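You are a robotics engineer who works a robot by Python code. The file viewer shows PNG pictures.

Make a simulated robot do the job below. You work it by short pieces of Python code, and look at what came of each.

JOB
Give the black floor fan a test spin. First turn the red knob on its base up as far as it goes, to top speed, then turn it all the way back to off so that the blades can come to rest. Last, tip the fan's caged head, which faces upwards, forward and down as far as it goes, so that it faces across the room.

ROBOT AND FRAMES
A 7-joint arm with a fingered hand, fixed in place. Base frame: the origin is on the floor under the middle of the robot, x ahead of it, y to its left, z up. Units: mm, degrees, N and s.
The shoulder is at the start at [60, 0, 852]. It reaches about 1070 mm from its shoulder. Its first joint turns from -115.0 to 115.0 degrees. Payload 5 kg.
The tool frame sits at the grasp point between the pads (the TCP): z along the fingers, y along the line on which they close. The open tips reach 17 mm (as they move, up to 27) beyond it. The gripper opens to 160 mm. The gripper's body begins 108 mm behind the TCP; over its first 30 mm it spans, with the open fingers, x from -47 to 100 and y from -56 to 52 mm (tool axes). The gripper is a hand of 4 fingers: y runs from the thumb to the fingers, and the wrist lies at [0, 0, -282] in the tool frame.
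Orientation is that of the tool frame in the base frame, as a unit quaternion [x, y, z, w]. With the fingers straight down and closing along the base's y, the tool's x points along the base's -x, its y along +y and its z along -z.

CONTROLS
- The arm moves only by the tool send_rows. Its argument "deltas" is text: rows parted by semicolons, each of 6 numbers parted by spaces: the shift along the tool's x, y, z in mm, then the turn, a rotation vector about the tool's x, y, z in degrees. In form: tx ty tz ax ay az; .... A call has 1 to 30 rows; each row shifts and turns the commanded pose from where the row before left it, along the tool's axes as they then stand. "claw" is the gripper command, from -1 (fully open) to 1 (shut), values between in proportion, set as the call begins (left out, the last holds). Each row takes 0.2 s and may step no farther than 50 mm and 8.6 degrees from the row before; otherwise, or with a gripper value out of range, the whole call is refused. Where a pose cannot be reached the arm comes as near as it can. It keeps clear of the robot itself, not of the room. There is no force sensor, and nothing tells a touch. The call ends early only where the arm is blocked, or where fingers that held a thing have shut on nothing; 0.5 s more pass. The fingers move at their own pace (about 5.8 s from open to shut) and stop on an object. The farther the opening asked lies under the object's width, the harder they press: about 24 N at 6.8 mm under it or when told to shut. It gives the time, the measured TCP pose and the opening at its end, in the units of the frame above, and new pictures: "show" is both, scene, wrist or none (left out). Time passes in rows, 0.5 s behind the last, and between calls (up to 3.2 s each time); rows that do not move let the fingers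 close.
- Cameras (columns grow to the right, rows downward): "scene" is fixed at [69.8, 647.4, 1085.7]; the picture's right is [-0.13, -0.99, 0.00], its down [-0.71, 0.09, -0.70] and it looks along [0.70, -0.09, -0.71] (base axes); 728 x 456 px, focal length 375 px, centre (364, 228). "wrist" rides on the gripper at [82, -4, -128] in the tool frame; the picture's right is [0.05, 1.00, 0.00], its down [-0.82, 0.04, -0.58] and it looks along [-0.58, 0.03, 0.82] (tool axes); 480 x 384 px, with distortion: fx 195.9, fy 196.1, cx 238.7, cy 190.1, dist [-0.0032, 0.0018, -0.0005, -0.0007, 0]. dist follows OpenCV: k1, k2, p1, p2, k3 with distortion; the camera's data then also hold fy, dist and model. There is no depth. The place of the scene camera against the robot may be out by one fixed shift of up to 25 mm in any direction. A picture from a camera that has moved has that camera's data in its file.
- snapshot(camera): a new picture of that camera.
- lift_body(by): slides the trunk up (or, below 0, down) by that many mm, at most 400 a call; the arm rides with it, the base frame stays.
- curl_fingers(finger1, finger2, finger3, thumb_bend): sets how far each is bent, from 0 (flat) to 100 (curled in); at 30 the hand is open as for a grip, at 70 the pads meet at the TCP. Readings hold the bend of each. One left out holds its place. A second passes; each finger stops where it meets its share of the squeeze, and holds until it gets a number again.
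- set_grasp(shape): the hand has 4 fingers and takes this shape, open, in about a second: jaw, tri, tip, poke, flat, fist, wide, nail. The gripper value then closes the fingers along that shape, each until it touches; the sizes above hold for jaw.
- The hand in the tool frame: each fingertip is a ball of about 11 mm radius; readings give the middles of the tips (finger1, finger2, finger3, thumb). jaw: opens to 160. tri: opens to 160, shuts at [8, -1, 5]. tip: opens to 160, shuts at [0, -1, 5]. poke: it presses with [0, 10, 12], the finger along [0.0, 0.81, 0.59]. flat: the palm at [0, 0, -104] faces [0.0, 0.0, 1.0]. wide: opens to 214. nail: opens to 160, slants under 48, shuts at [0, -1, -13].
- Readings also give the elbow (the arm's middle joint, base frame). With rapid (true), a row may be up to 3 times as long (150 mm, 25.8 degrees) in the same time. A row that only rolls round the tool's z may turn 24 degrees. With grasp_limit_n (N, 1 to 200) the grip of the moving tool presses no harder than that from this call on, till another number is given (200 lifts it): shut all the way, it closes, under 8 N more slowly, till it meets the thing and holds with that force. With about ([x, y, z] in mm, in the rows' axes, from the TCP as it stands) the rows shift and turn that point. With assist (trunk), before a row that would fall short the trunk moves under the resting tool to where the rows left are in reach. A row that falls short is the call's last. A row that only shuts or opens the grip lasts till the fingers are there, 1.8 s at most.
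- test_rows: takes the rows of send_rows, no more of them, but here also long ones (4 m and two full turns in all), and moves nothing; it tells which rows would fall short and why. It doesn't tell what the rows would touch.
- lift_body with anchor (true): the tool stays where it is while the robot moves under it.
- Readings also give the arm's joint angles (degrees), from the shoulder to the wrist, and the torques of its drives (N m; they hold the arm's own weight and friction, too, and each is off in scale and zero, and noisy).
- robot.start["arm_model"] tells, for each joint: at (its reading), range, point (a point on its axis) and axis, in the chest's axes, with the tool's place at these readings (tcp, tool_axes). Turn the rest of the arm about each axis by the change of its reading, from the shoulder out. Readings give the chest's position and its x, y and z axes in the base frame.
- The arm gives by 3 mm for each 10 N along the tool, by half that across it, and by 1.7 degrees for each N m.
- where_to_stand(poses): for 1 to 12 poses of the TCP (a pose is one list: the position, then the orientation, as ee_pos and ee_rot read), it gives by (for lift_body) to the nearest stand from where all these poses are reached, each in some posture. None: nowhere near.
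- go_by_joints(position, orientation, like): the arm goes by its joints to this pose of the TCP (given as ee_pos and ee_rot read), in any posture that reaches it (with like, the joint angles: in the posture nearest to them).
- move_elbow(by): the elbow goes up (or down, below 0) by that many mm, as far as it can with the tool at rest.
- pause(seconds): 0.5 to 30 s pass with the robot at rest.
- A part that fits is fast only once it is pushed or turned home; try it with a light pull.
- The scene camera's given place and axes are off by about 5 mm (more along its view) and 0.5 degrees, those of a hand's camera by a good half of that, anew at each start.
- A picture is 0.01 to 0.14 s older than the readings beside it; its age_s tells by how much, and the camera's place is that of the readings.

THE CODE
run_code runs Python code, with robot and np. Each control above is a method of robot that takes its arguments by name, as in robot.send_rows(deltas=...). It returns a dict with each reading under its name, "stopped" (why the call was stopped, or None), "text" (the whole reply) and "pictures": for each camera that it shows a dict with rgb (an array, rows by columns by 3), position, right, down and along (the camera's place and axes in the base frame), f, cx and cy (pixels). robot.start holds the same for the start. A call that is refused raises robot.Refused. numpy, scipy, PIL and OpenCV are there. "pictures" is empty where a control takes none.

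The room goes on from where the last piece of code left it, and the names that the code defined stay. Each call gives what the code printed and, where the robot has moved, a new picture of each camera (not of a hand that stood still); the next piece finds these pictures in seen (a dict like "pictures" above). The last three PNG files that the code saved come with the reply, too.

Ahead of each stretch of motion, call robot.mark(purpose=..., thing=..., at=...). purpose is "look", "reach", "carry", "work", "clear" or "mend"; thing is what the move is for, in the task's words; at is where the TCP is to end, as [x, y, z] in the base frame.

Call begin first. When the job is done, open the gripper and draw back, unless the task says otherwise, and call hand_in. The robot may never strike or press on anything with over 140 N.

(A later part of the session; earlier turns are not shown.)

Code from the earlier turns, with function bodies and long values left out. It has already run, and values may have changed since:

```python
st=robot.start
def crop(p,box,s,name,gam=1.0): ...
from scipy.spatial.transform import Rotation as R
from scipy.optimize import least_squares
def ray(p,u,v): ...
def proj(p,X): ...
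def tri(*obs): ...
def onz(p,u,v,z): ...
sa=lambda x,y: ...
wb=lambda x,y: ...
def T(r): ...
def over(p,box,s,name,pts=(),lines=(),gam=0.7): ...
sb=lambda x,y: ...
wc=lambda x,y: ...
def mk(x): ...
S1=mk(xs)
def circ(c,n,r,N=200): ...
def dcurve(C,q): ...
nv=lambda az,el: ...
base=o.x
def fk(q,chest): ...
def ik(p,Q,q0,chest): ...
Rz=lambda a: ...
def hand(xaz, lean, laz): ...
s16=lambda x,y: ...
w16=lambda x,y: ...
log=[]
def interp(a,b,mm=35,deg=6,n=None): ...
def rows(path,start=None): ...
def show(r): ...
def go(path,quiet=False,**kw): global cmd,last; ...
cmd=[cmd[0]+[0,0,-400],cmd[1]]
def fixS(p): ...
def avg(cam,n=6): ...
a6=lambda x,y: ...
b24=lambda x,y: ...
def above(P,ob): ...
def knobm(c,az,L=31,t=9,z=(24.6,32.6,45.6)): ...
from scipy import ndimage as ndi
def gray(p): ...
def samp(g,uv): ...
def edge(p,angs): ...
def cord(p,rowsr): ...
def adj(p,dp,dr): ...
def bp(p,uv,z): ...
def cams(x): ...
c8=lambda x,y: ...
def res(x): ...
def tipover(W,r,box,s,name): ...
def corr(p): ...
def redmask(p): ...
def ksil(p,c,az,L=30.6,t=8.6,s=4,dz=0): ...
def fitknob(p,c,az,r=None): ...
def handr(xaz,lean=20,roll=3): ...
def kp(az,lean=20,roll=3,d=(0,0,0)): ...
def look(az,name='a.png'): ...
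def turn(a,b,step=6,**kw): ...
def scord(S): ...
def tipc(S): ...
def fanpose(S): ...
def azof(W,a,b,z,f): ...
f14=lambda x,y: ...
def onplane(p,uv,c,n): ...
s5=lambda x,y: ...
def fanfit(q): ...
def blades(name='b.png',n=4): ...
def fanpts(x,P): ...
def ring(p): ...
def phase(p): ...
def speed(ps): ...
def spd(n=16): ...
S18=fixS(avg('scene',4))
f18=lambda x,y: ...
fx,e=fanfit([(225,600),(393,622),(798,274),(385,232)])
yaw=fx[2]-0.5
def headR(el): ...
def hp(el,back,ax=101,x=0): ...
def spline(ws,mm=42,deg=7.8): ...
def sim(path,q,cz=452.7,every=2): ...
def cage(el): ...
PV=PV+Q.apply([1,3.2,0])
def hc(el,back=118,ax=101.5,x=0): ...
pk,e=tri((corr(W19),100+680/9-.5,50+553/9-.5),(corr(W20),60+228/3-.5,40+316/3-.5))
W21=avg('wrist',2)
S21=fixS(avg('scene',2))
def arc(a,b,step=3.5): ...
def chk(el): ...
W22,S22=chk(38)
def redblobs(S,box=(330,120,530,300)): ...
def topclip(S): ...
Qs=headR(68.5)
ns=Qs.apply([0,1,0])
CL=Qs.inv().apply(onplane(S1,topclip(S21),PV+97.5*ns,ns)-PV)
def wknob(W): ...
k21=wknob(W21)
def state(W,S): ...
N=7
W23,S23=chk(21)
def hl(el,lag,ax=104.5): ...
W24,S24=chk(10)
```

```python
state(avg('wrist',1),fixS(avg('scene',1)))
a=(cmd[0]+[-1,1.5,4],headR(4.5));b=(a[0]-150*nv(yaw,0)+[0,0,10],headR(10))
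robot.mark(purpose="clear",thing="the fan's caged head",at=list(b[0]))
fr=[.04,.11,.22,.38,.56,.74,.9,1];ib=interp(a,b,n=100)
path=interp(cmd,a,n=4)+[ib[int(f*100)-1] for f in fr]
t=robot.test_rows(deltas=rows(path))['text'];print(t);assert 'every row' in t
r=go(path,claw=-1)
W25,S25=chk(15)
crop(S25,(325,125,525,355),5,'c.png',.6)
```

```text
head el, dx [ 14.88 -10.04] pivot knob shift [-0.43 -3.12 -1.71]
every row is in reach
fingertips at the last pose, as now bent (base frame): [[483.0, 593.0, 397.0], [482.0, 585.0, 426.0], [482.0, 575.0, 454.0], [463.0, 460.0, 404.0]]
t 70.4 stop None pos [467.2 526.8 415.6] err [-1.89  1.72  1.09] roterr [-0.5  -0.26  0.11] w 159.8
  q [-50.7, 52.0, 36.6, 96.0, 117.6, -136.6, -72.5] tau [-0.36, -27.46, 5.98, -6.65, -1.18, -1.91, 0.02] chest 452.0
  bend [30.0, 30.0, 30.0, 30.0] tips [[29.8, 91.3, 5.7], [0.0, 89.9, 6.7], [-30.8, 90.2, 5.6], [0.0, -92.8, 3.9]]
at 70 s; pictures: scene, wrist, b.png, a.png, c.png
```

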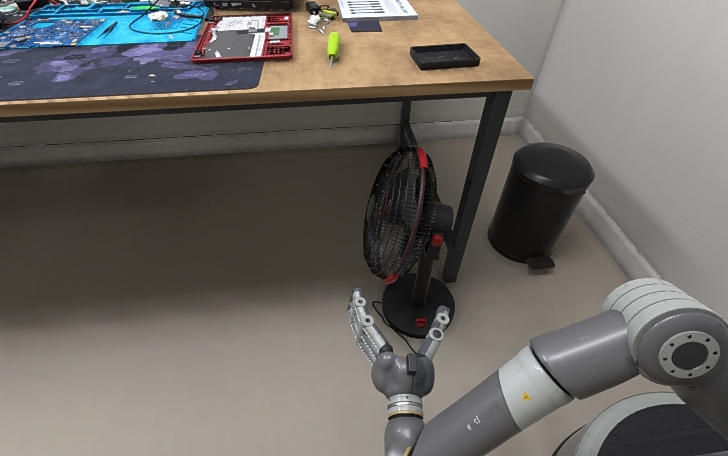

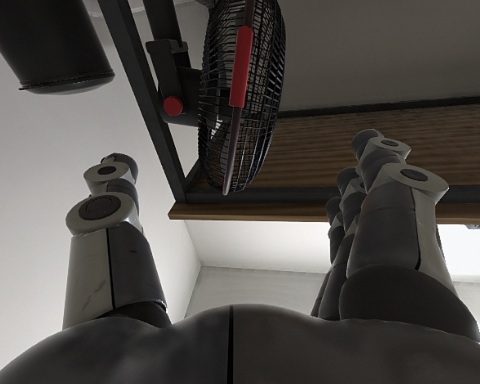

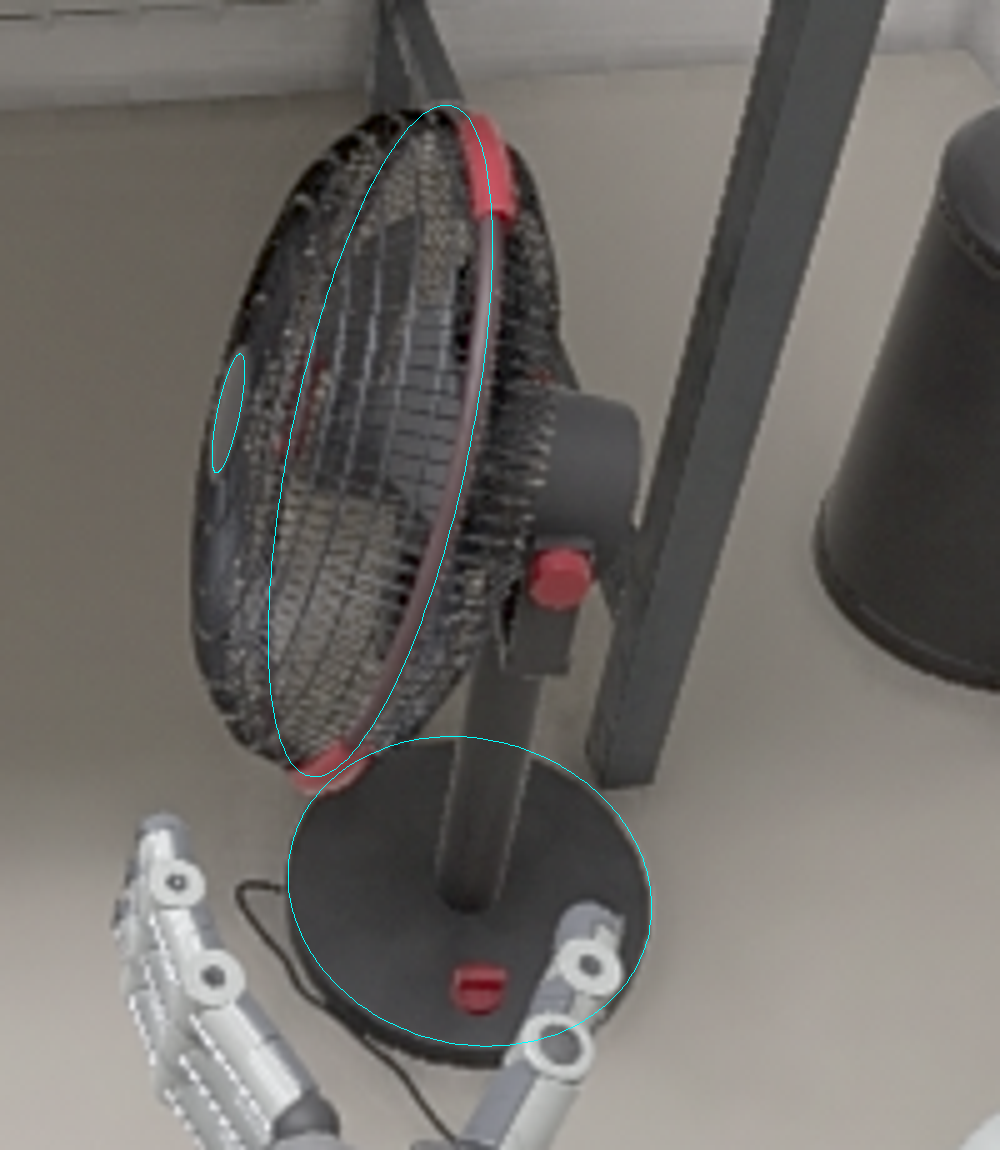

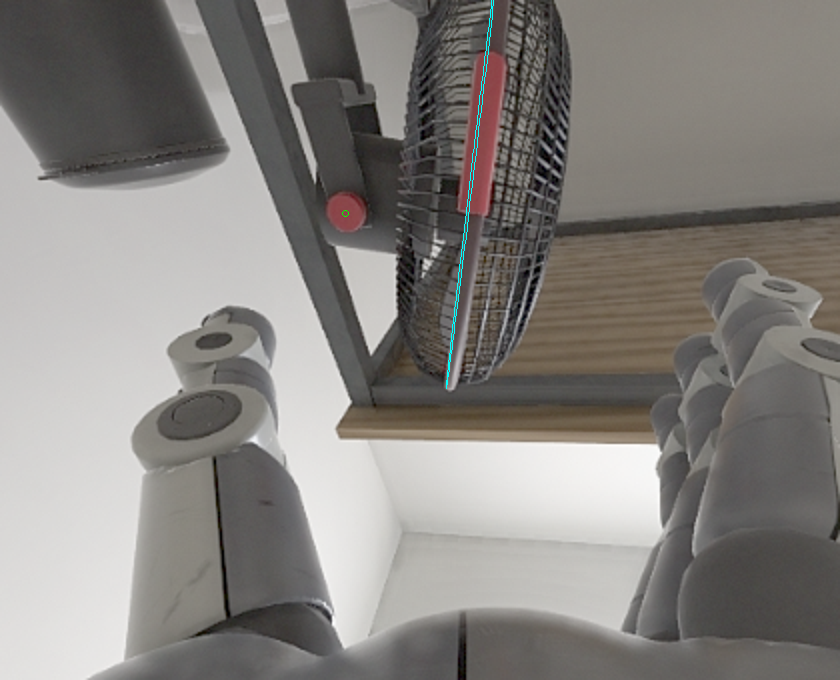

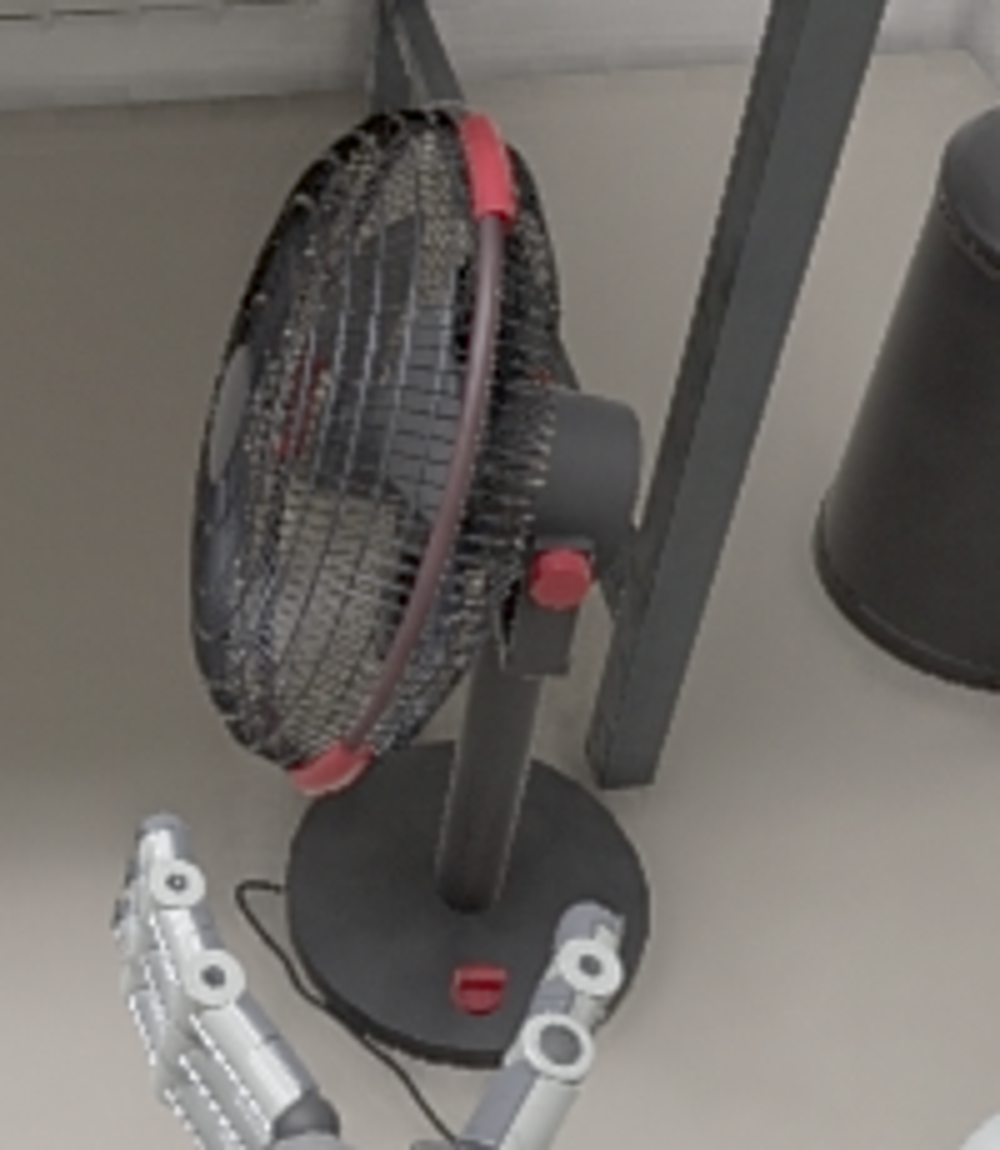

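```python
def JJ(r):
    t,A,P,ax=fk(np.array(r['joint angles']),np.array([0,0,r['chest position'][2]]));return t,A,P,ax
def G(r):
    t,A,P,ax=JJ(r);cols=[]
    for X,k in [(P[3],3),(P[5],5),(t,7)]: cols.append([ax[i]@np.cross((X-P[i])/1000,[0,0,9.81]) if i<k else 0 for i in range(7)])
    return np.array(cols).T
free=[st]+[r for c,r in log if r['clock'] in (9.8,16.4,23.8,28.5,54.8,58.6,60.6,70.4)]
sg=np.array([.7,.9,.6,.6,.15,.15,.08])
A_=np.vstack([np.c_[G(r),np.eye(7)]/sg[:,None] for r in free]);b_=np.concatenate([np.array(r['joint torques'])/sg for r in free]);m=np.linalg.lstsq(A_,b_,rcond=None)[0]
for c,r in log[-6:]:
    t,A,P,ax=JJ(r);d=np.array(r['joint torques'])-np.c_[G(r),np.eye(7)]@m
    Jt=np.array([np.r_[np.cross(ax[i],(t-P[i])/1000),ax[i]] for i in range(7)])
    w=np.linalg.lstsq(np.r_[Jt/sg[:,None],np.c_[np.zeros((3,3)),np.eye(3)]/.7],np.r_[d/sg,0,0,0],rcond=None)[0]
    print(r['clock'],'force',w[:3],'torque about pivot',round((w[3:]+np.cross((t-PV)/1000,w[:3]))@nv(yaw,0),2))
print(topclip(S24),topclip(S25))
S26=blades('t.png')
im=np.hstack([S['rgb'][305:340,405:440] for S in (S1,S18,S25)]);crop(im,(0,0,105,35),12,'a.png',.6)
s5b=lambda x,y:(325+x/5-.5,125+y/5-.5)
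q=np.array([s5b(*a) for a in [(286,880),(310,800),(420,744),(560,770),(630,840),(649,915),(300,950)]])
print('base shift',least_squares(lambda x:dcurve(proj(S1,circ(base[:3]+[x[0],x[1],0],[0,0,1],base[3])),q),[5,9]).x)
```

```text
60.6 force [ 0.25 -1.81  0.15] torque about pivot 0.21
62.5 force [-1.13 -3.96 -4.34] torque about pivot 0.28
64.6 force [ 2.75 -1.24 -7.27] torque about pivot -1.0
66.4 force [ 1.05 -5.28  1.62] torque about pivot -0.71
67.5 force [  4.3    0.94 -14.73] torque about pivot -2.68
70.4 force [-0.9   0.02  0.05] torque about pivot 0.06
[422.12 158.43] [422.17 158.49]
ages [0.031, 0.031, 0.031, 0.031] diff [0.18, 0.19, 0.2]
base shift [ 6.05 11.02]
at 70 s; pictures: t.png, a.png
```

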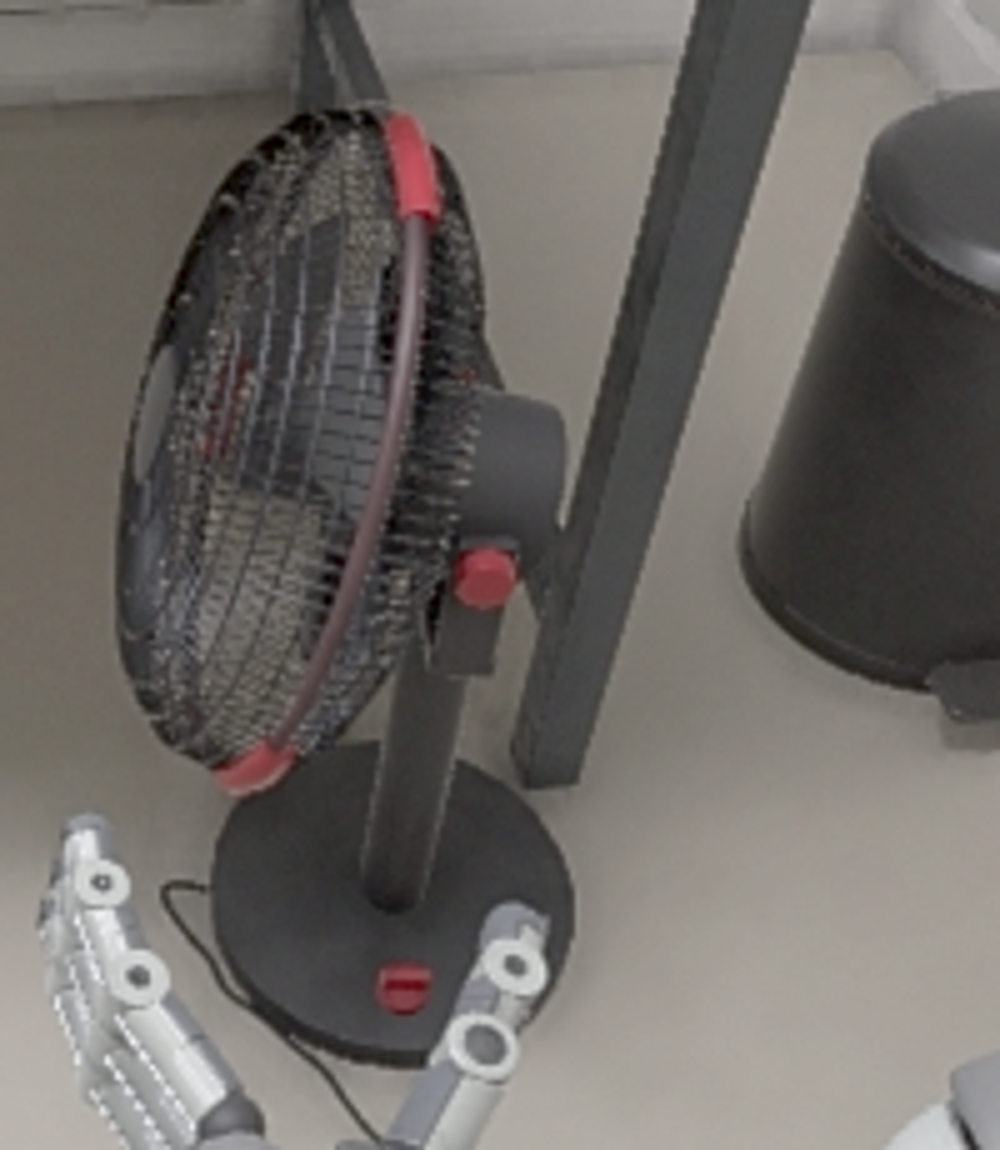

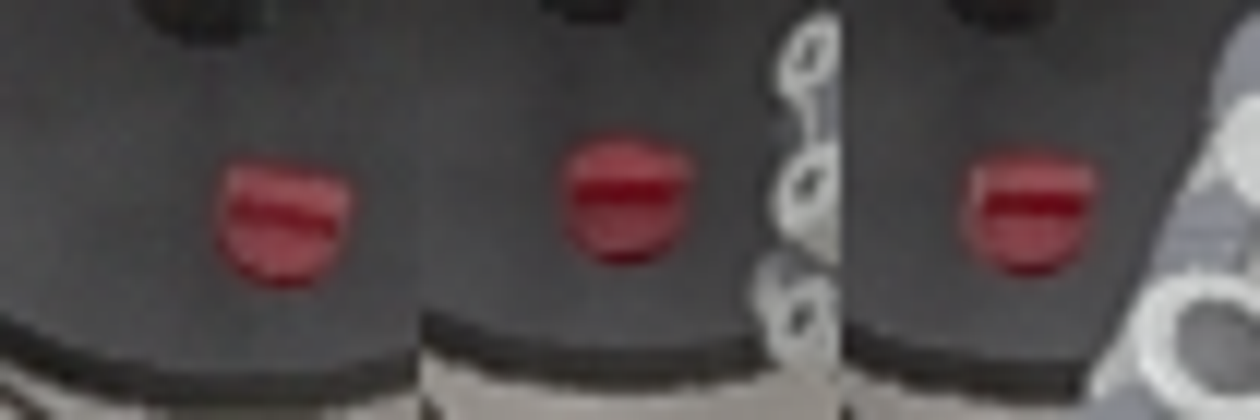

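Request:
hand_in()

```text
Handed in.
```

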